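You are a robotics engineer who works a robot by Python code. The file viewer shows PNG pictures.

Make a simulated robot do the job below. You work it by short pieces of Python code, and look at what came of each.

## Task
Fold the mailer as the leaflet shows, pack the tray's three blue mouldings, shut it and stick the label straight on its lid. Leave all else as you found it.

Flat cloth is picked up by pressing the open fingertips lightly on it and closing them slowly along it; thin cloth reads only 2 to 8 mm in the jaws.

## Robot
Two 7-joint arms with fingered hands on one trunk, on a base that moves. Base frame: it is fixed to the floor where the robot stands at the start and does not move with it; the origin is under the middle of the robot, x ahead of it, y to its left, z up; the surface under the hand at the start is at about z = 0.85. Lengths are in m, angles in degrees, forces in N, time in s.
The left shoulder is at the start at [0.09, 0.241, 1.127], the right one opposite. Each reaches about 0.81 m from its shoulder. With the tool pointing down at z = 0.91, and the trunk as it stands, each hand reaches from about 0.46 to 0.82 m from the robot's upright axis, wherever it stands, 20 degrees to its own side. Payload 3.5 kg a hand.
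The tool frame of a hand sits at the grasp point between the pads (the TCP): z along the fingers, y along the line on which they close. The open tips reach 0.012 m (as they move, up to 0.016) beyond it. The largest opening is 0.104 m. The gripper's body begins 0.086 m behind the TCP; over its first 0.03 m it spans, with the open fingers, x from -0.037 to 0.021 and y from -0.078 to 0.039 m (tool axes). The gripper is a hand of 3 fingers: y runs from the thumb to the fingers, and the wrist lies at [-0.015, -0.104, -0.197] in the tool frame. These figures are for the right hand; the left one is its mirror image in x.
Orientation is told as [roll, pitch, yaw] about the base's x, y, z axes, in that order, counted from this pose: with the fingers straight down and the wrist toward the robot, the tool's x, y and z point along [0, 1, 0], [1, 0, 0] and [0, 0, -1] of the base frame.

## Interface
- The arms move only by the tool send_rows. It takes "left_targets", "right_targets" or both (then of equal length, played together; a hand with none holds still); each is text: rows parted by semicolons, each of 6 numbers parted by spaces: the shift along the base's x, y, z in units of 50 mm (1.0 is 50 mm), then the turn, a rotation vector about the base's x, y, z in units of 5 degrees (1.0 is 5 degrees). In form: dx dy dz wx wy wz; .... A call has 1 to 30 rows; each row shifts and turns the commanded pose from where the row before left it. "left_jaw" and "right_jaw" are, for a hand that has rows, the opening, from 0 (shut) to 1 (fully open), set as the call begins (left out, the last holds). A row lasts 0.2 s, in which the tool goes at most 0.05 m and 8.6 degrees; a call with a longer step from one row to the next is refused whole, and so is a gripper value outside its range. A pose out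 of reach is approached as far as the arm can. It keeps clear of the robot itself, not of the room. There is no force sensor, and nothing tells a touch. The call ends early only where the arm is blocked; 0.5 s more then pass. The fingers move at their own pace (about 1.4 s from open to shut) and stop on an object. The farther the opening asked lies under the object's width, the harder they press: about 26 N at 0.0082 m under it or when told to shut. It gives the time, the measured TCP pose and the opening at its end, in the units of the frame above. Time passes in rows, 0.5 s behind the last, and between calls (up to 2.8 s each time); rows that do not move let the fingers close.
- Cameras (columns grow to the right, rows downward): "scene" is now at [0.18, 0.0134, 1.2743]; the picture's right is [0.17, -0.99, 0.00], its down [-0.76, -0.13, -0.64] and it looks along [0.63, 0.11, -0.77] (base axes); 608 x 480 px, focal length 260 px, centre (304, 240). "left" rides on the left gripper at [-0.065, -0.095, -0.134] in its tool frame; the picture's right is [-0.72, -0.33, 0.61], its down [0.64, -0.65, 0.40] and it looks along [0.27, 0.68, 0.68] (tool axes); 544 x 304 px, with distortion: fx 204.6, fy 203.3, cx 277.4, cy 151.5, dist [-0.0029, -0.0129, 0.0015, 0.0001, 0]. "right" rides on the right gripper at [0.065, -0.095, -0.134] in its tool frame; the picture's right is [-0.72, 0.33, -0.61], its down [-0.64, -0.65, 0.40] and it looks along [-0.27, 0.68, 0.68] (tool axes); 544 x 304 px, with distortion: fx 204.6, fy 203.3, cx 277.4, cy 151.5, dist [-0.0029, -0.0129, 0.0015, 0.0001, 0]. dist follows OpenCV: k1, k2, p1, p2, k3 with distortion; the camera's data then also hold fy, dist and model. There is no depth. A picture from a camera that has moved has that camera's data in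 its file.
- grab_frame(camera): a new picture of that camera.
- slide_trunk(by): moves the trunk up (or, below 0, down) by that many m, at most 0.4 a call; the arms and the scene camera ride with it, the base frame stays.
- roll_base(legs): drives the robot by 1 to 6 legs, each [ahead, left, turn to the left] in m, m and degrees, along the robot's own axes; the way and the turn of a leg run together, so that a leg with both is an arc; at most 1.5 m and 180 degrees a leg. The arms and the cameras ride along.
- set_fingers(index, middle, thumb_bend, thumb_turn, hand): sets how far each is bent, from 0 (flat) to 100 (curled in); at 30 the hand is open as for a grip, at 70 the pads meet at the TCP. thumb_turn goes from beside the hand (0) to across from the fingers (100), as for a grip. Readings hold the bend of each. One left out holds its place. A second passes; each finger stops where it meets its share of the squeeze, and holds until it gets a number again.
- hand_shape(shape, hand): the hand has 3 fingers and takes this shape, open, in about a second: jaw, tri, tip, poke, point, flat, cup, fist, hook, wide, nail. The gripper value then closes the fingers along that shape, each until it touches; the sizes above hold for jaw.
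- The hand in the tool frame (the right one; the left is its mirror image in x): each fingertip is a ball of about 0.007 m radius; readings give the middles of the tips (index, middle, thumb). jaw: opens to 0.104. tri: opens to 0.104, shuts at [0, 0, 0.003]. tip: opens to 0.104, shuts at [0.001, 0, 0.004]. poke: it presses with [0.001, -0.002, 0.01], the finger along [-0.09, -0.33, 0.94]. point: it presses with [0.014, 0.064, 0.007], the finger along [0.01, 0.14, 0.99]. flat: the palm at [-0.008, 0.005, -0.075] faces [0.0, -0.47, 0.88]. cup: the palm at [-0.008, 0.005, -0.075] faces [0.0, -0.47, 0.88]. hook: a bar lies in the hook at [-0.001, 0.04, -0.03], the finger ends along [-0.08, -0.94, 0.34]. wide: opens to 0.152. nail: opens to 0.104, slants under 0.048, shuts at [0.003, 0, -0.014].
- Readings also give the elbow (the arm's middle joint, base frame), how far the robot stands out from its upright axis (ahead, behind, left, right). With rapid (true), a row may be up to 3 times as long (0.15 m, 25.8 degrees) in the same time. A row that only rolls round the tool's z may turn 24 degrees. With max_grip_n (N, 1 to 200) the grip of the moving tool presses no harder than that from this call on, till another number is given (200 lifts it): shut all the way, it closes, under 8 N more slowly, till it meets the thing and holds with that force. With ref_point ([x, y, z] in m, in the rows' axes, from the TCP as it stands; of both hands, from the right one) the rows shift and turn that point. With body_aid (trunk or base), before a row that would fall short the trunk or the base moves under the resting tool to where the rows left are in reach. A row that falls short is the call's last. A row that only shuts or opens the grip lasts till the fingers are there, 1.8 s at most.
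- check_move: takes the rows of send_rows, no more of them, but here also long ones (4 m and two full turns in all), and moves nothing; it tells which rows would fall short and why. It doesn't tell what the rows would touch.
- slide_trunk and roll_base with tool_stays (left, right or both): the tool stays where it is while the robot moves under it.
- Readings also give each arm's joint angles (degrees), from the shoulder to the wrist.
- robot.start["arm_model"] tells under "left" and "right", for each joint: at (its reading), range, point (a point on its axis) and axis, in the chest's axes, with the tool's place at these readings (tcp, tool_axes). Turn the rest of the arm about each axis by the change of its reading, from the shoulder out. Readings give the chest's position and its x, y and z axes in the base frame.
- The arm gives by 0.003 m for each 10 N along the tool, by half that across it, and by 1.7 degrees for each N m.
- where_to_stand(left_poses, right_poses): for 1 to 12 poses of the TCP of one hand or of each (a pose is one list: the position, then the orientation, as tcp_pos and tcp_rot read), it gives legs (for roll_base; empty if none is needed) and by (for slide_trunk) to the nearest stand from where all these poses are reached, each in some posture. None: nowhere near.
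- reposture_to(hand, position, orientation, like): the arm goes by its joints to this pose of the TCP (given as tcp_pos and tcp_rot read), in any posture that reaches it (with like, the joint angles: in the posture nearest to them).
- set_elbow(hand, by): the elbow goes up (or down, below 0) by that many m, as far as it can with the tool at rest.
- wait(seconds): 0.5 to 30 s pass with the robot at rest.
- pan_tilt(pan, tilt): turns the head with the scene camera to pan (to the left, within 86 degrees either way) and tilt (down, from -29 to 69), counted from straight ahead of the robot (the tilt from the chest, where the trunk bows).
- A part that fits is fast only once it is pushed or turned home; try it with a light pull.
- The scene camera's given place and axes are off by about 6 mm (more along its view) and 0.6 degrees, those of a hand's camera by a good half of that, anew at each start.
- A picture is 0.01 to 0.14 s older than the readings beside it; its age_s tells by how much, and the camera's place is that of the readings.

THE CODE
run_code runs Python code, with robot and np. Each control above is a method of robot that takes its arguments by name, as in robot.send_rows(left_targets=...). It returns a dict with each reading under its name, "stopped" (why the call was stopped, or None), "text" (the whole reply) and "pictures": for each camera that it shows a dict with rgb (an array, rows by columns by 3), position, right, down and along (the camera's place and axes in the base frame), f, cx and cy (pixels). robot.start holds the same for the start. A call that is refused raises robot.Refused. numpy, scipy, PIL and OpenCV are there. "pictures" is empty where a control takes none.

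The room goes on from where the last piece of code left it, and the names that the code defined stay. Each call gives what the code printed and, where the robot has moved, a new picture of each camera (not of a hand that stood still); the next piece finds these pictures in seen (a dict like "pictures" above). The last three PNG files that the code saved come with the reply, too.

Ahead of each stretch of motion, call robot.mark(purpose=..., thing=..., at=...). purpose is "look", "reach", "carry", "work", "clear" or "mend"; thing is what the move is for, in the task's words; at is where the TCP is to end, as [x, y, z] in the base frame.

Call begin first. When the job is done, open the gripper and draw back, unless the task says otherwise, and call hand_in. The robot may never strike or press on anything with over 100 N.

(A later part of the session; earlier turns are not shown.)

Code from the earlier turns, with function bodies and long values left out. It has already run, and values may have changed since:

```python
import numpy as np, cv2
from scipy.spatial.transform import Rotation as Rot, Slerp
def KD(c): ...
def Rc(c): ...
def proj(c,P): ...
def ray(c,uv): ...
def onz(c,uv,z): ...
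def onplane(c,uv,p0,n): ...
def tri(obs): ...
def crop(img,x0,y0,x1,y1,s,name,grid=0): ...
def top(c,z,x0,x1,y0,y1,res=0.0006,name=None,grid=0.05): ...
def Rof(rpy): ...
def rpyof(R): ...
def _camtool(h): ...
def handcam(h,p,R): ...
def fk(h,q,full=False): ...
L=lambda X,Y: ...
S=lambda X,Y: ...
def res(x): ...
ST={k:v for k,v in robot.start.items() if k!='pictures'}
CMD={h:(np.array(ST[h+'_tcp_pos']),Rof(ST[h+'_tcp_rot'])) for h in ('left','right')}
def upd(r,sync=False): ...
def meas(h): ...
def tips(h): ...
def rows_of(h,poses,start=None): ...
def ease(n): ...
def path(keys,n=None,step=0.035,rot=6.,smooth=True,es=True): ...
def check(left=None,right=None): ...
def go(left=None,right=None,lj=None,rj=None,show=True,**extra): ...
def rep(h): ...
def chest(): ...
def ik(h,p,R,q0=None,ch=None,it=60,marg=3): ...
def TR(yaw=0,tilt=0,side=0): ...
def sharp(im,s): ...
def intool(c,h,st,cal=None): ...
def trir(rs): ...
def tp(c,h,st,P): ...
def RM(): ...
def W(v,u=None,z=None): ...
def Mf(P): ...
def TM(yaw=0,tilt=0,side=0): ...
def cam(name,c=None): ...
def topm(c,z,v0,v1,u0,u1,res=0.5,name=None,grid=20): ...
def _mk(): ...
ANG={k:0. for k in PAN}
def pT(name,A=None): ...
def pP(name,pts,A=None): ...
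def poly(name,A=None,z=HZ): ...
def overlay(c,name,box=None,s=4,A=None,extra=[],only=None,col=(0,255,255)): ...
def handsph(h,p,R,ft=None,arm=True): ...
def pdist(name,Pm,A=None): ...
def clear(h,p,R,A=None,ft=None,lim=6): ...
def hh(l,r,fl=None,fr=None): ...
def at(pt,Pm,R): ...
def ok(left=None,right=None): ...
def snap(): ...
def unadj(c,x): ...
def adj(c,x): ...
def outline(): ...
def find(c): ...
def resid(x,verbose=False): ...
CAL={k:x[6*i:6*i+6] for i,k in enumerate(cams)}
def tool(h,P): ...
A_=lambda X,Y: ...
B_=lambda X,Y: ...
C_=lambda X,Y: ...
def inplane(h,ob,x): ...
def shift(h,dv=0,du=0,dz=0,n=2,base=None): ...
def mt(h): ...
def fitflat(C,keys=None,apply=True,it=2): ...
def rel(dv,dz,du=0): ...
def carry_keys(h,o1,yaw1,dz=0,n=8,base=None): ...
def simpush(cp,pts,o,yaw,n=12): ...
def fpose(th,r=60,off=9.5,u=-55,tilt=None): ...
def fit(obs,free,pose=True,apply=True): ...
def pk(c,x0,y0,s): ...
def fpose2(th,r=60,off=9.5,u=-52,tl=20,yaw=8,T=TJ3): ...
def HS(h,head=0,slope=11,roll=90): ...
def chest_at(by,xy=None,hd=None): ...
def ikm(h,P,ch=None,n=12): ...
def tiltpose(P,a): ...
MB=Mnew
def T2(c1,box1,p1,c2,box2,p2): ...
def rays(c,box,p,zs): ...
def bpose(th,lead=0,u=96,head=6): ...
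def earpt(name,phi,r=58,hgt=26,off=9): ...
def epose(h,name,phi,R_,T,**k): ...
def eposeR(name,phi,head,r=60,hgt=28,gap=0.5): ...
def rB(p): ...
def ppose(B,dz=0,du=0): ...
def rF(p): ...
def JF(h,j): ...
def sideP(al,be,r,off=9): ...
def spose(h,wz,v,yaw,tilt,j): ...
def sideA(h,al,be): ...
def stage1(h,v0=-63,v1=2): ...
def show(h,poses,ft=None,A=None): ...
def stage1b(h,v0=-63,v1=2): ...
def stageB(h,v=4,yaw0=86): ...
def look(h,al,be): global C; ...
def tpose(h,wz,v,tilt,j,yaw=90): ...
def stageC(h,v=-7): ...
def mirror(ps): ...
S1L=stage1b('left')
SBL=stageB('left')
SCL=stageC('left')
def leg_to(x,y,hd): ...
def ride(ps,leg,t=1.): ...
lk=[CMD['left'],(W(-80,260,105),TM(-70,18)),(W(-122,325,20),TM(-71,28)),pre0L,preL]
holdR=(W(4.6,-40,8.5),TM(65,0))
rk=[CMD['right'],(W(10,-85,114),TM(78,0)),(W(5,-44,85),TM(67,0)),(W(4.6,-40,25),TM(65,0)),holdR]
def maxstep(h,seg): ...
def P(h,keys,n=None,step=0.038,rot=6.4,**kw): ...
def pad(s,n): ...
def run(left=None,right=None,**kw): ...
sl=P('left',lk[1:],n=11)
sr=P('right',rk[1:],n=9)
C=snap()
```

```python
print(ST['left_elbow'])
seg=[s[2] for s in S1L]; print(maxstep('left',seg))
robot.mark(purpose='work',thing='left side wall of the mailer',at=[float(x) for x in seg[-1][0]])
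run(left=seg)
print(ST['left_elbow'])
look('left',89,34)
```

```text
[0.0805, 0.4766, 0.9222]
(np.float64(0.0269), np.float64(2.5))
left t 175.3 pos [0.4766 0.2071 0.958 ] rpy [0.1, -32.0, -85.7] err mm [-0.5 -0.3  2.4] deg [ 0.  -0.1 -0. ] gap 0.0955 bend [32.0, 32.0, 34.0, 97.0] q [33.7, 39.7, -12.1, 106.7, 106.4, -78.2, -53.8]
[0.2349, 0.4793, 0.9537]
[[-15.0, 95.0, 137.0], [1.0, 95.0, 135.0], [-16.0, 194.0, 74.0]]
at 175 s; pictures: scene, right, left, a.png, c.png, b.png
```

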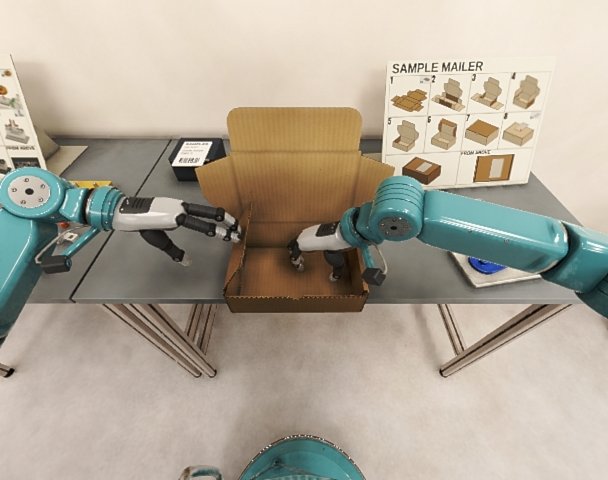

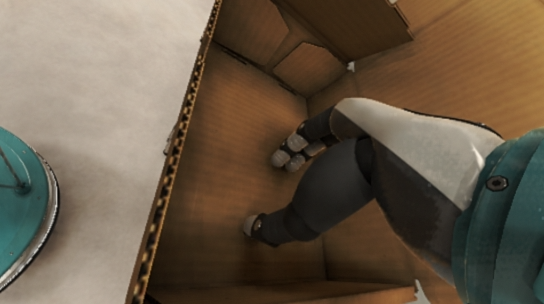

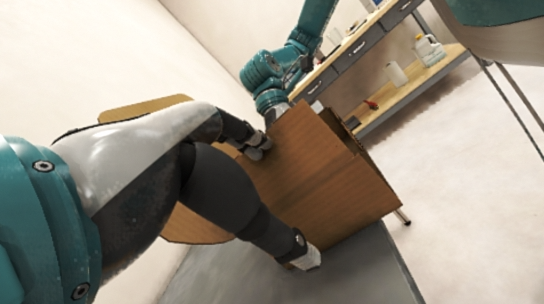

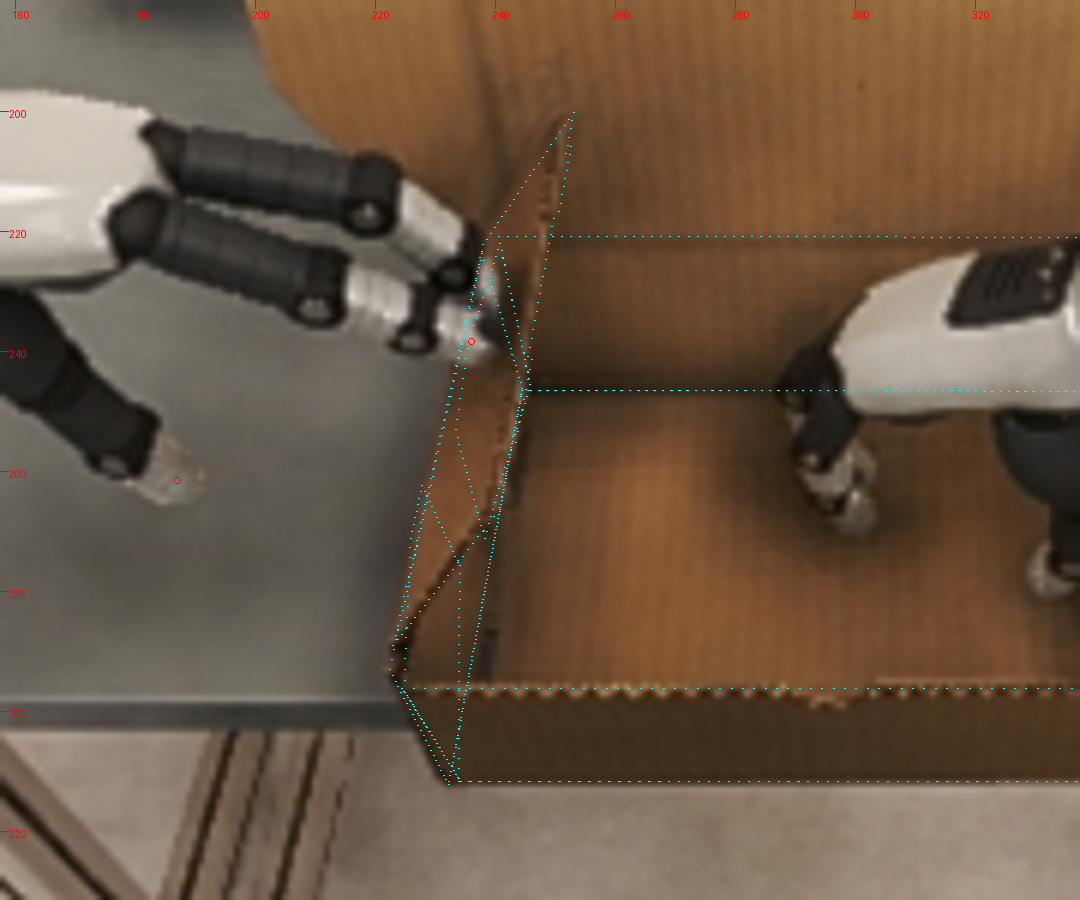

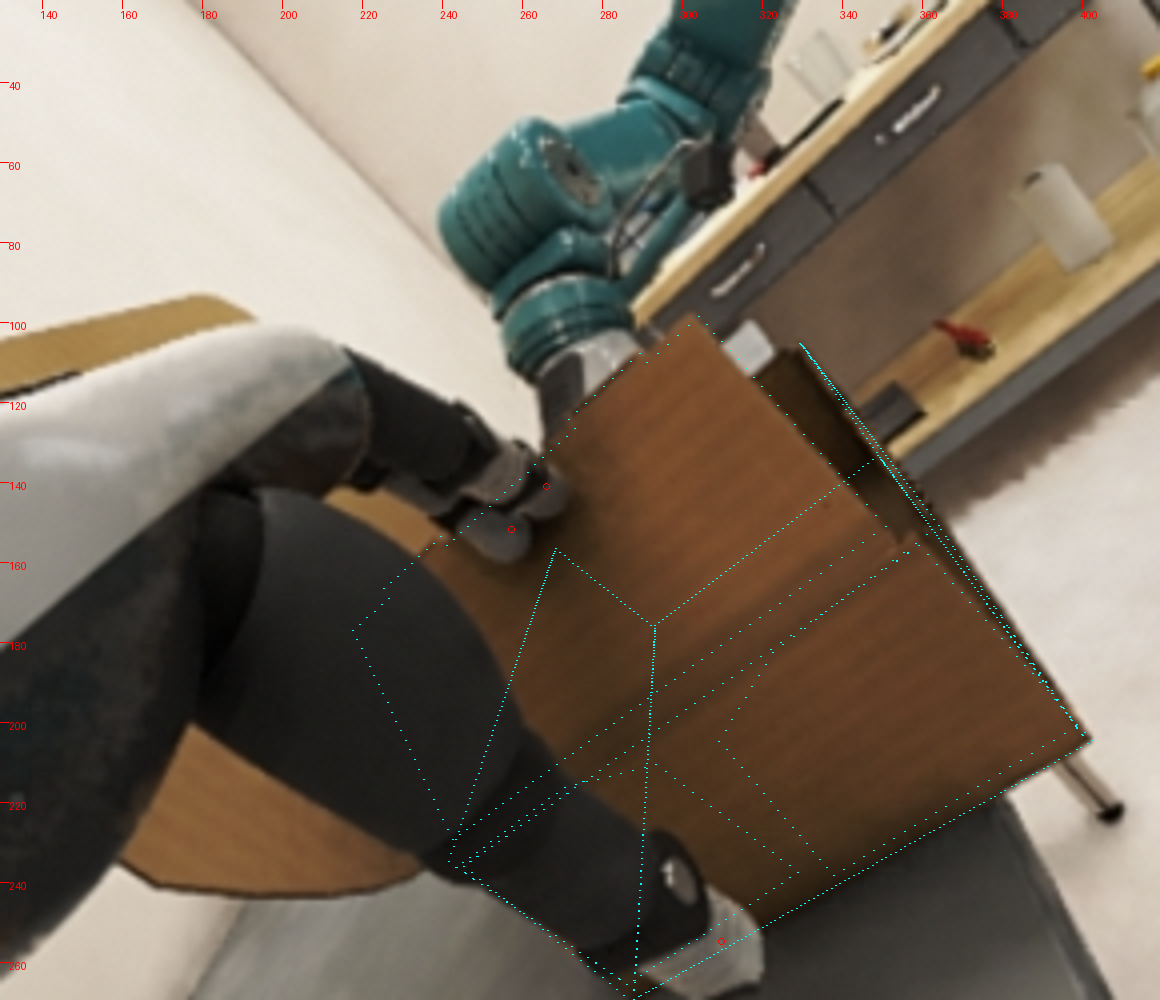

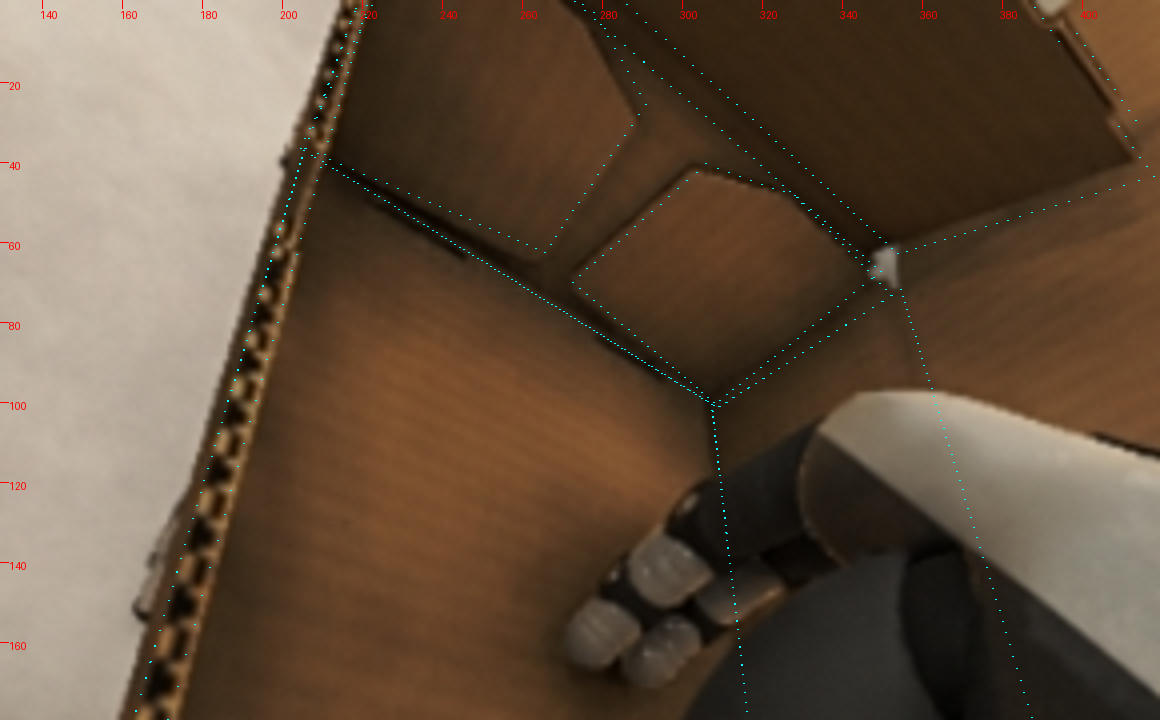

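```python
print(np.round(Mf(tips('right'))).tolist(),[hh(ps,meas('right'),JF('left',.46),None) for ps in SCL],[clear('right',*meas('right'),sideA('left',90,be),None,25).get('iL') for be in (80,100,120)])
robot.mark(purpose='work',thing='left inner wall of the mailer',at=[float(x) for x in SCL[-1][0]])
r=run(left=[s[3] for s in SBL],lj=0.62)
print(np.round(Mf(tips('left'))).tolist())
if not r.get('stopped'): r=run(left=SCL,lj=0.46)
look('left',90,138)
```

```text
[[15.0, -5.0, 10.0], [32.0, -8.0, 10.0], [-11.0, -73.0, 11.0]] [(48, 'middle', 'index'), (43, 'middle', 'index'), (36, 'middle', 'index'), (31, 'middle', 'index')] [None, ('index', 24.5), None]
left t 177.2 pos [0.4829 0.1581 0.9281] rpy [0.2, -25.4, -89.8] err mm [-0.1  1.7  2.6] deg [-0.4 -0.2 -0.1] gap 0.0653 bend [45.0, 46.0, 45.0, 99.0] q [40.5, 34.0, -23.3, 104.7, 96.9, -78.6, -51.2]
[[-13.0, 59.0, 91.0], [4.0, 59.0, 91.0], [-7.0, 133.0, 57.0]]
left t 178.4 pos [0.4836 0.1603 0.8959] rpy [0.2, -1.9, -89.3] err mm [0.6 1.3 2.5] deg [ 0.1 -0.2  0.4] gap 0.0455 bend [53.0, 51.0, 52.0, 100.0] q [51.0, 32.9, -37.1, 107.0, 79.9, -86.9, -37.8]
[[-12.0, 69.0, 42.0], [5.0, 67.0, 43.0], [-7.0, 128.0, 42.0]]
at 179 s; pictures: scene, left, a.png, c.png, b.png
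```

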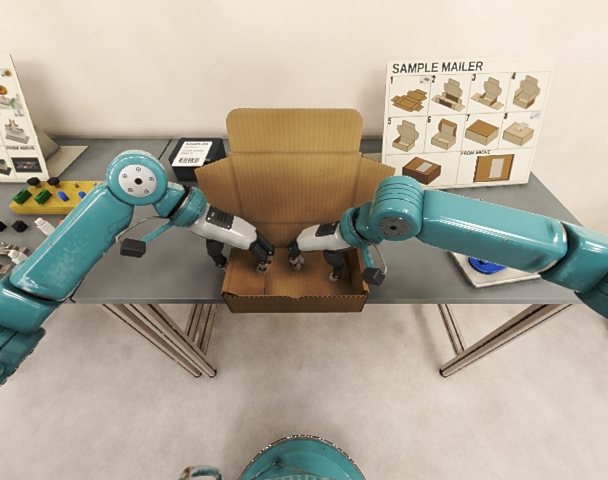

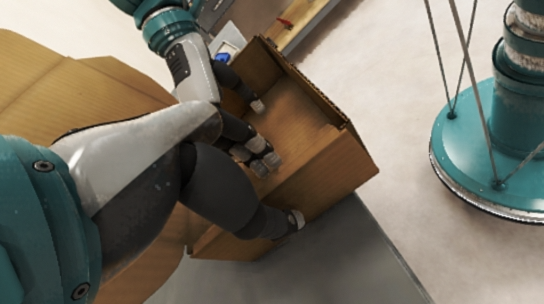

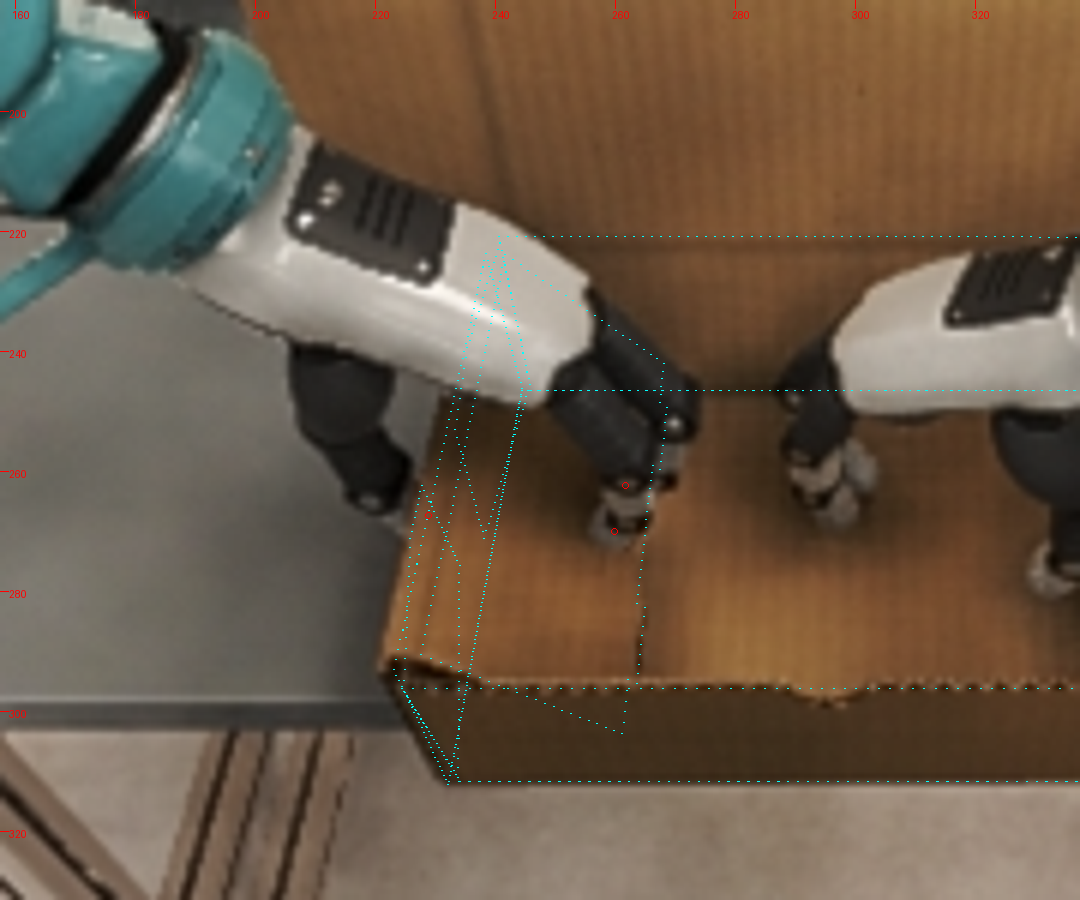

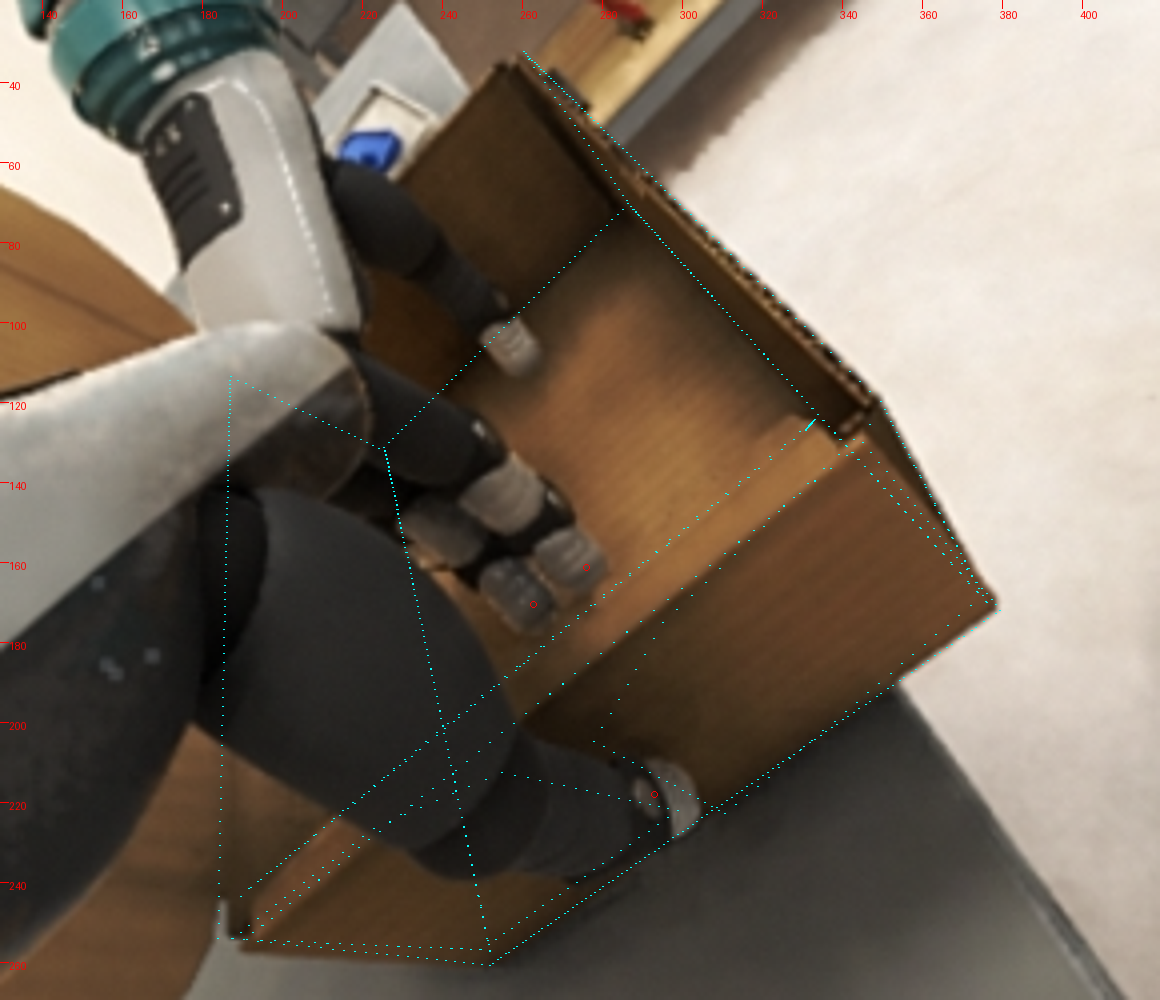

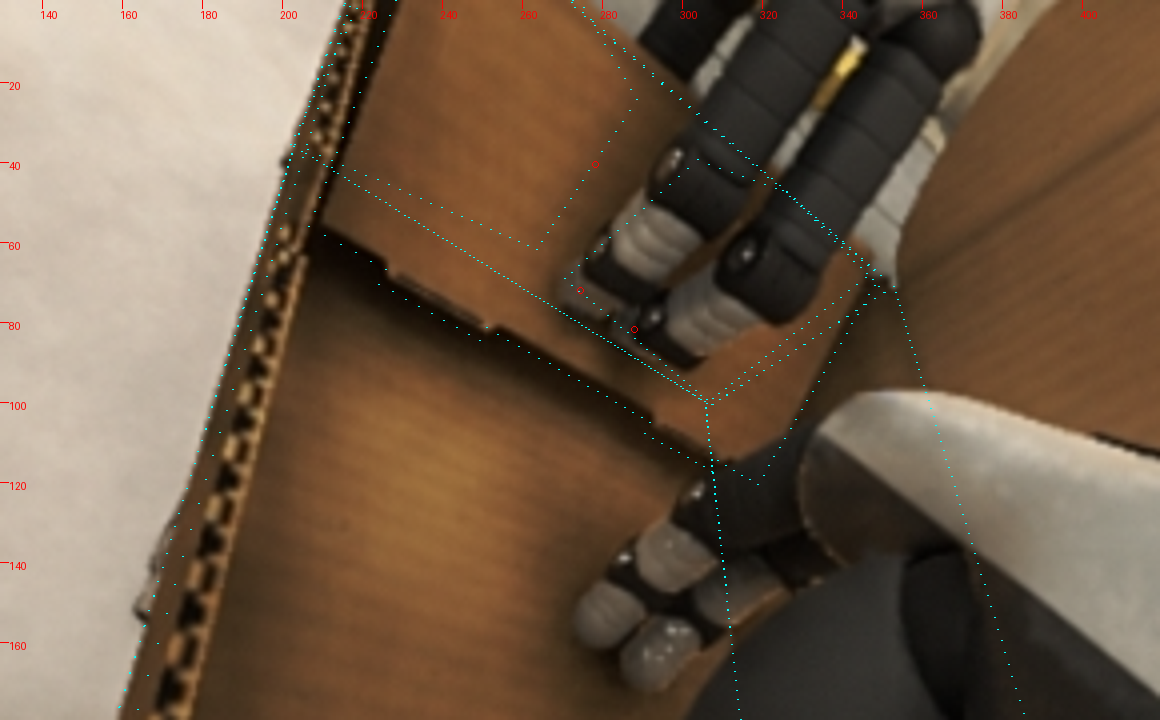

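```python
seg=[tpose('left',(127,z),-7,t,j) for z,t,j in ((30,1,0.32),(24,0,0.23))]
fin=(W(-6,113.0,25),TM(-90,0))
robot.mark(purpose='work',thing='left inner wall of the mailer',at=[float(x) for x in fin[0]])
r=run(left=seg,lj=0.23,max_grip_n=20)
print(np.round(Mf(tips('left'))).tolist())
if not r.get('stopped'): run(left=[fin]*3,lj=0.03,max_grip_n=18)
look('left',90,180)
crop(C['right']['rgb'],180,0,360,130,6,'b.png',20)
```

```text
left t 179.4 pos [0.4827 0.1693 0.8783] rpy [0.1, 0.1, -89.4] err mm [-0.2  0.4  1. ] deg [ 0.1 -0.1  0.2] gap 0.0373 bend [55.0, 55.0, 57.0, 100.0] q [50.0, 33.5, -38.2, 106.2, 78.3, -86.6, -39.2]
[[-14.0, 81.0, 25.0], [4.0, 81.0, 24.0], [-8.0, 129.0, 26.0]]
left t 180.9 pos [0.4843 0.1734 0.8784] rpy [0.2, -0.2, -89.6] err mm [ 0.4 -1.4  3.1] deg [-0.2 -0.2  0. ] gap 0.0267 bend [59.0, 59.0, 61.0, 100.0] q [49.6, 34.1, -37.8, 105.9, 78.9, -86.3, -40.4]
[[-12.0, 91.0, 24.0], [5.0, 91.0, 24.0], [-6.0, 126.0, 26.0]]
at 181 s; pictures: scene, left, a.png, c.png, b.png
```

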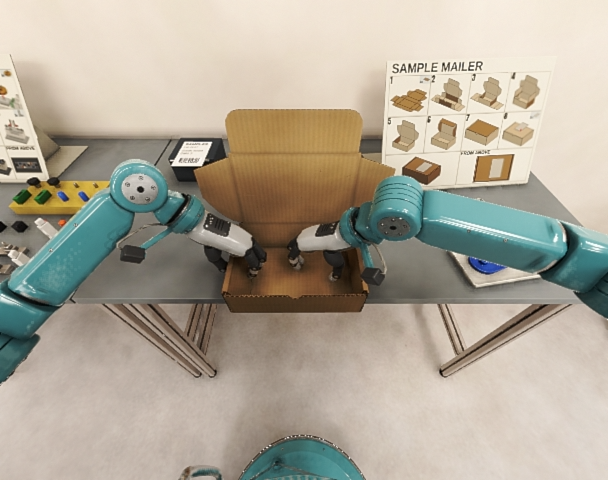

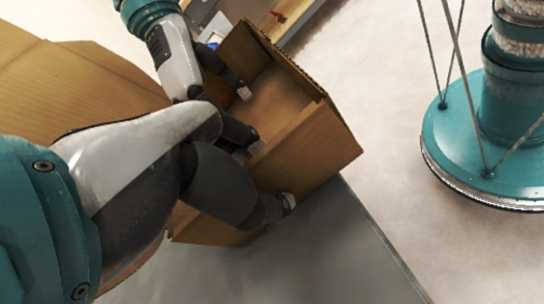

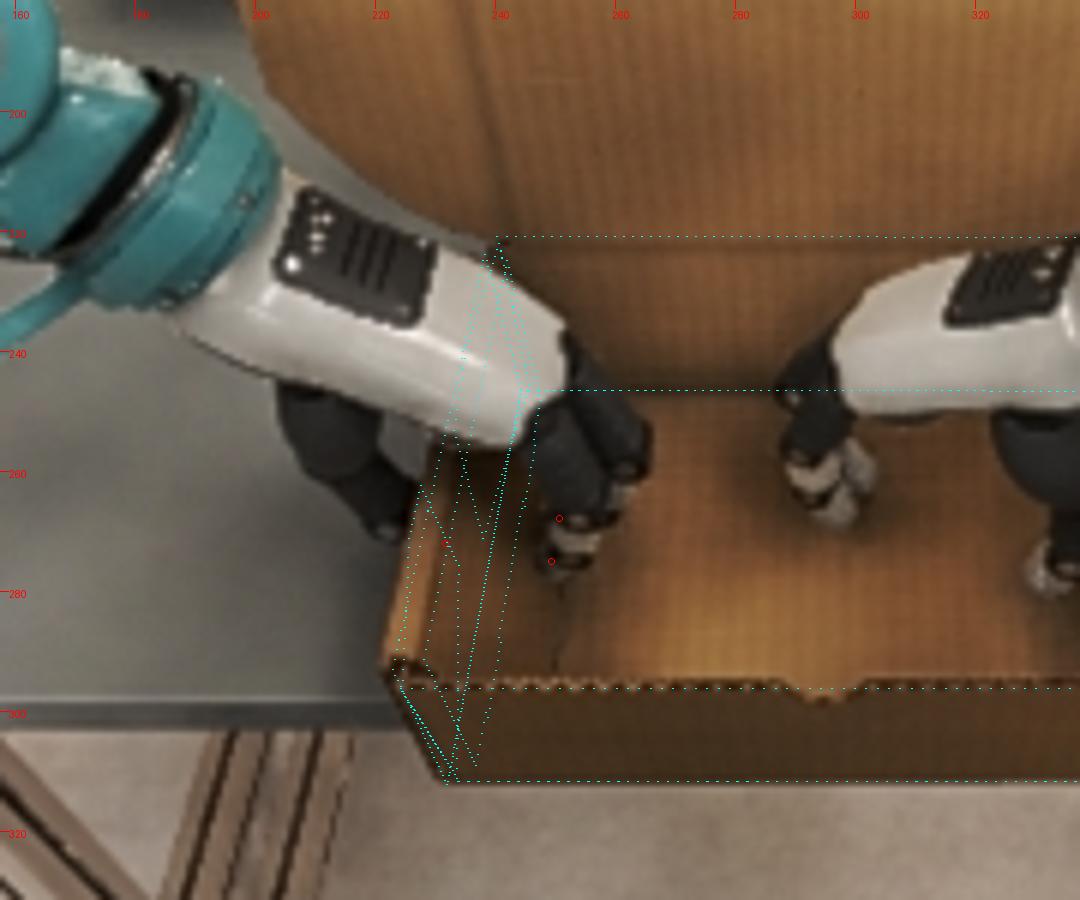

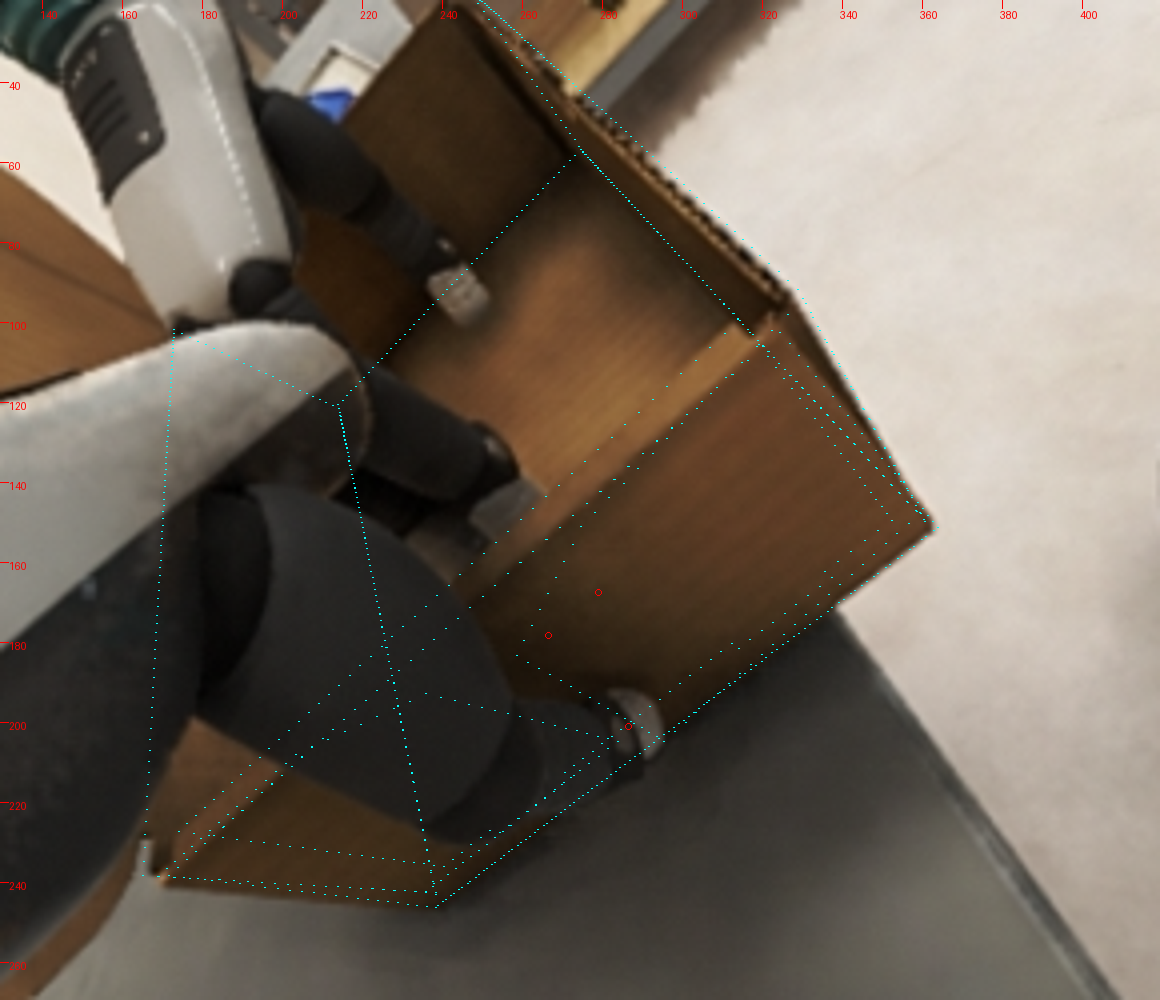

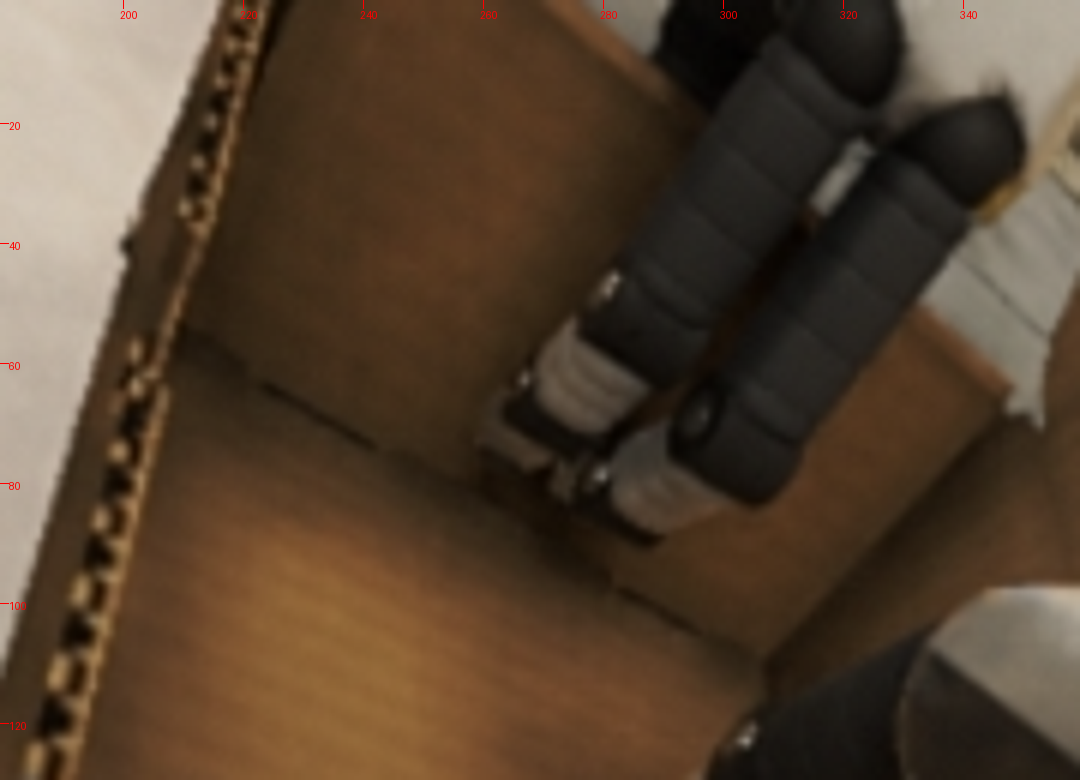

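```python
r=robot.grab_frame(camera='right'); print(r['text'])
upd(r)
print(np.round(Mf(tips('left')),1).tolist())
c=adj(r['pictures']['right'],CAL['right'])
overlay(c,'b.png',box=(180,0,360,130),s=6,A=sideA('left',90,167),only=['iL','sL','base'],extra=list(tips('left')))
```

```text
taken
[[-11.9, 91.1, 24.1], [5.0, 90.7, 23.6], [-6.4, 126.0, 26.3]]
at 181 s; pictures: b.png
```

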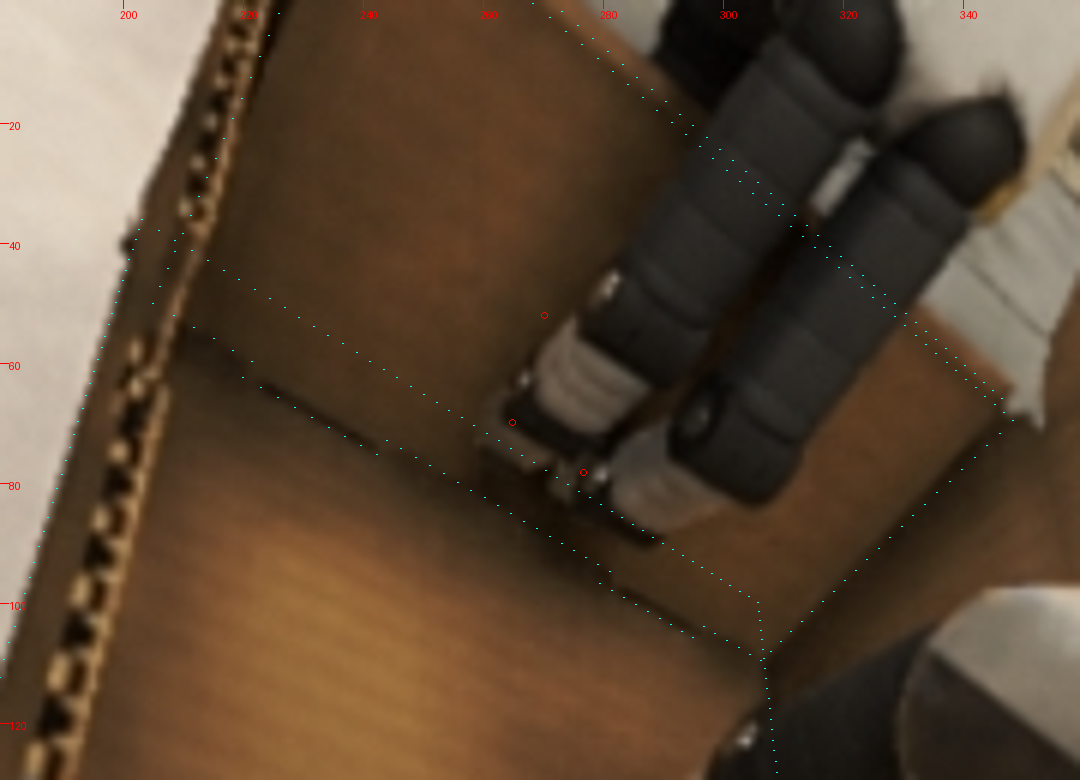

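```python
fin=(W(-6,114.0,25),TM(-90,0))
robot.mark(purpose='work',thing='left inner wall of the mailer',at=[float(x) for x in fin[0]])
run(left=[fin]*5,lj=0.0,max_grip_n=40)
look('left',90,180)
crop(C['right']['rgb'],180,0,360,130,6,'b.png',20)
```

```text
left t 182.4 pos [0.4849 0.1776 0.8768] rpy [0.1, 0.2, -89.5] err mm [1.  1.8 1.5] deg [ 0.2 -0.1  0.1] gap 0.0176 bend [70.0, 68.0, 65.0, 100.0] q [49.5, 34.6, -37.7, 105.9, 78.9, -86.5, -40.6]
[[-10.0, 105.0, 24.0], [6.0, 104.0, 25.0], [-6.0, 123.0, 26.0]]
at 182 s; pictures: scene, left, a.png, c.png, b.png
```

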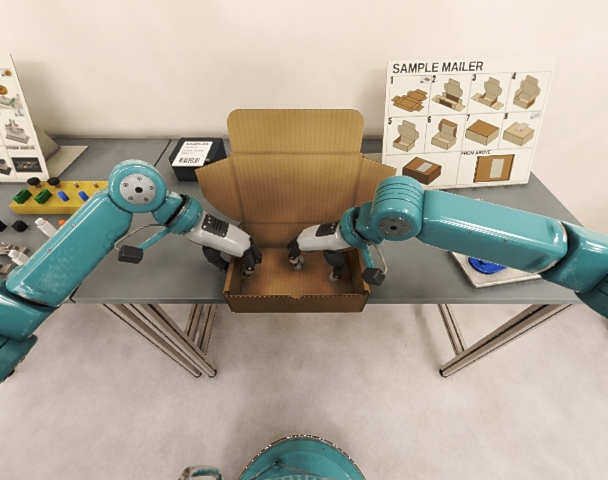

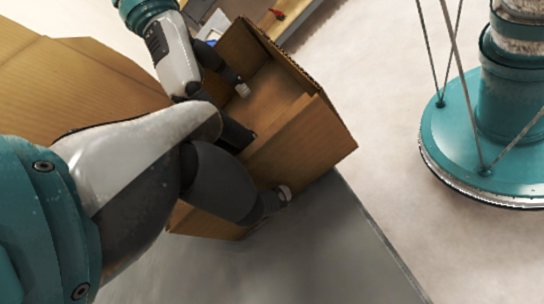

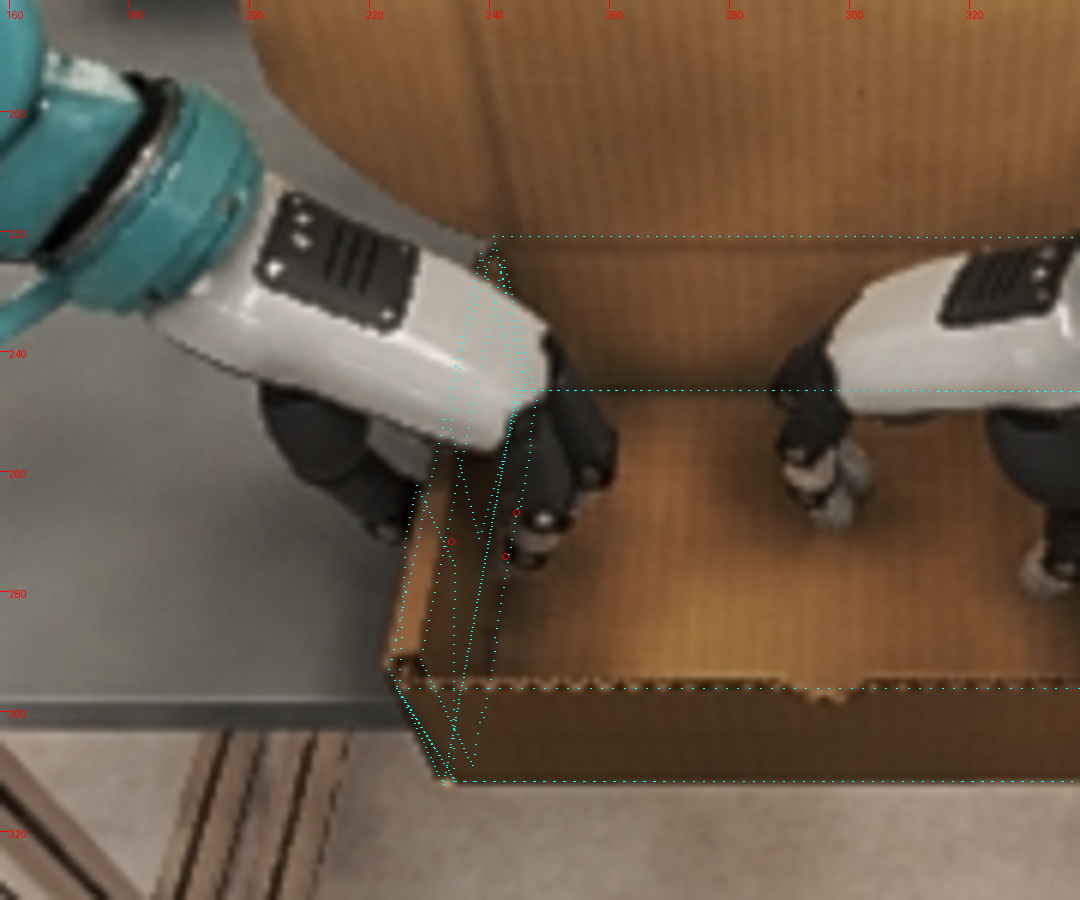

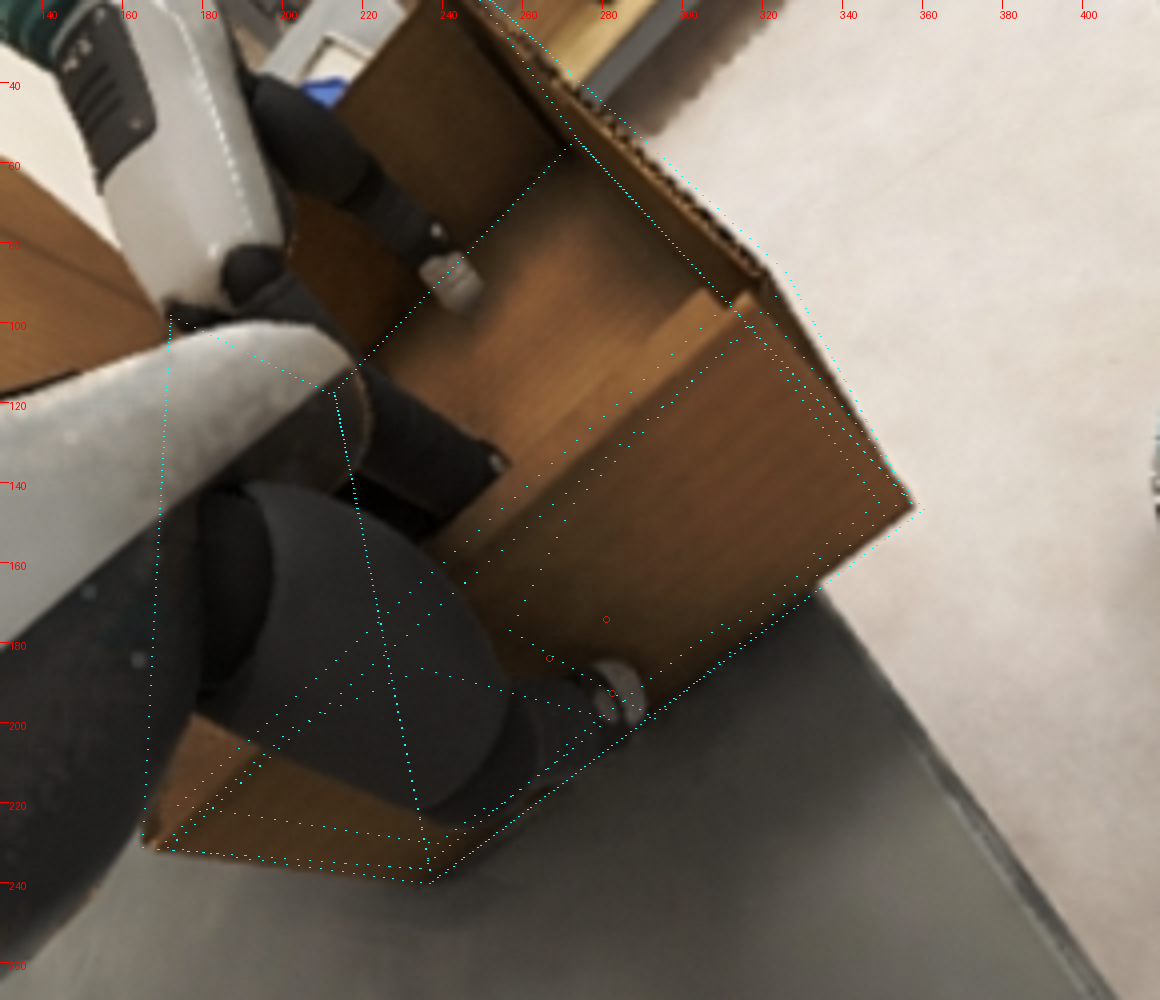

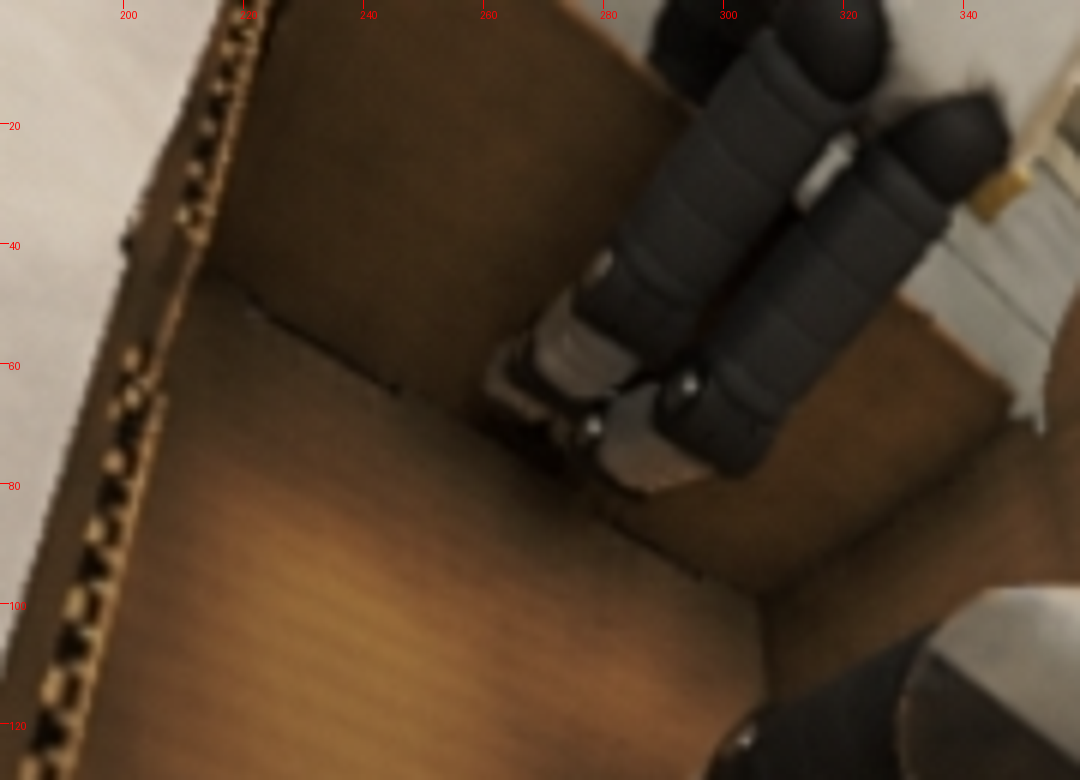

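```python
ANG.update(oL=90,sL=90,iL=90,eFL=90,eBL=90,F=87,B=87)
l0=CMD['left']; r0=CMD['right']; dv=RM()@np.array([0.08,0,0]); up=np.array([0,0,0.014])
mv=list(ease(6))
sl=[l0]+[(l0[0]+dv*t,l0[1]) for t in mv]+[(l0[0]+dv,l0[1])]
sr=[(r0[0]+up,r0[1])]+[(r0[0]+up+dv*t,r0[1]) for t in mv]+[(r0[0]+dv,r0[1])]
robot.mark(purpose='carry',thing='mailer',at=[float(x) for x in sl[-1][0]])
run(sl,sr)
MB['o']=MB['o']+dv
C=snap()
overlay(C['scene'],'a.png',box=(170,90,430,310),s=4.5)
overlay(C['right'],'c.png',s=2,only=['base','F','B','iL','iR','lid','wL'])
overlay(C['left'],'b.png',s=2,only=['base','F','B','oL','iR','lid','wL'])
```

```text
left t 184.7 pos [0.5648 0.1776 0.8771] rpy [0.2, -0.1, -89.6] err mm [0.9 1.3 1.8] deg [-0.1 -0.2  0. ] gap 0.0119 bend [69.0, 67.0, 66.0, 100.0] q [59.9, 26.1, -39.5, 82.4, 79.0, -87.6, -52.5]
right t 184.7 pos [0.5757 0.0233 0.8643] rpy [0.0, -0.4, 65.5] err mm [0.3 0.9 5.5] deg [ 0.4 -0.2  0.1] gap 0.0606 bend [46.0, 47.0, 47.0, 99.0] q [77.8, 27.2, -76.9, 88.3, 75.6, -55.1, -8.2]
at 185 s; pictures: scene, right, left, a.png, c.png, b.png
```

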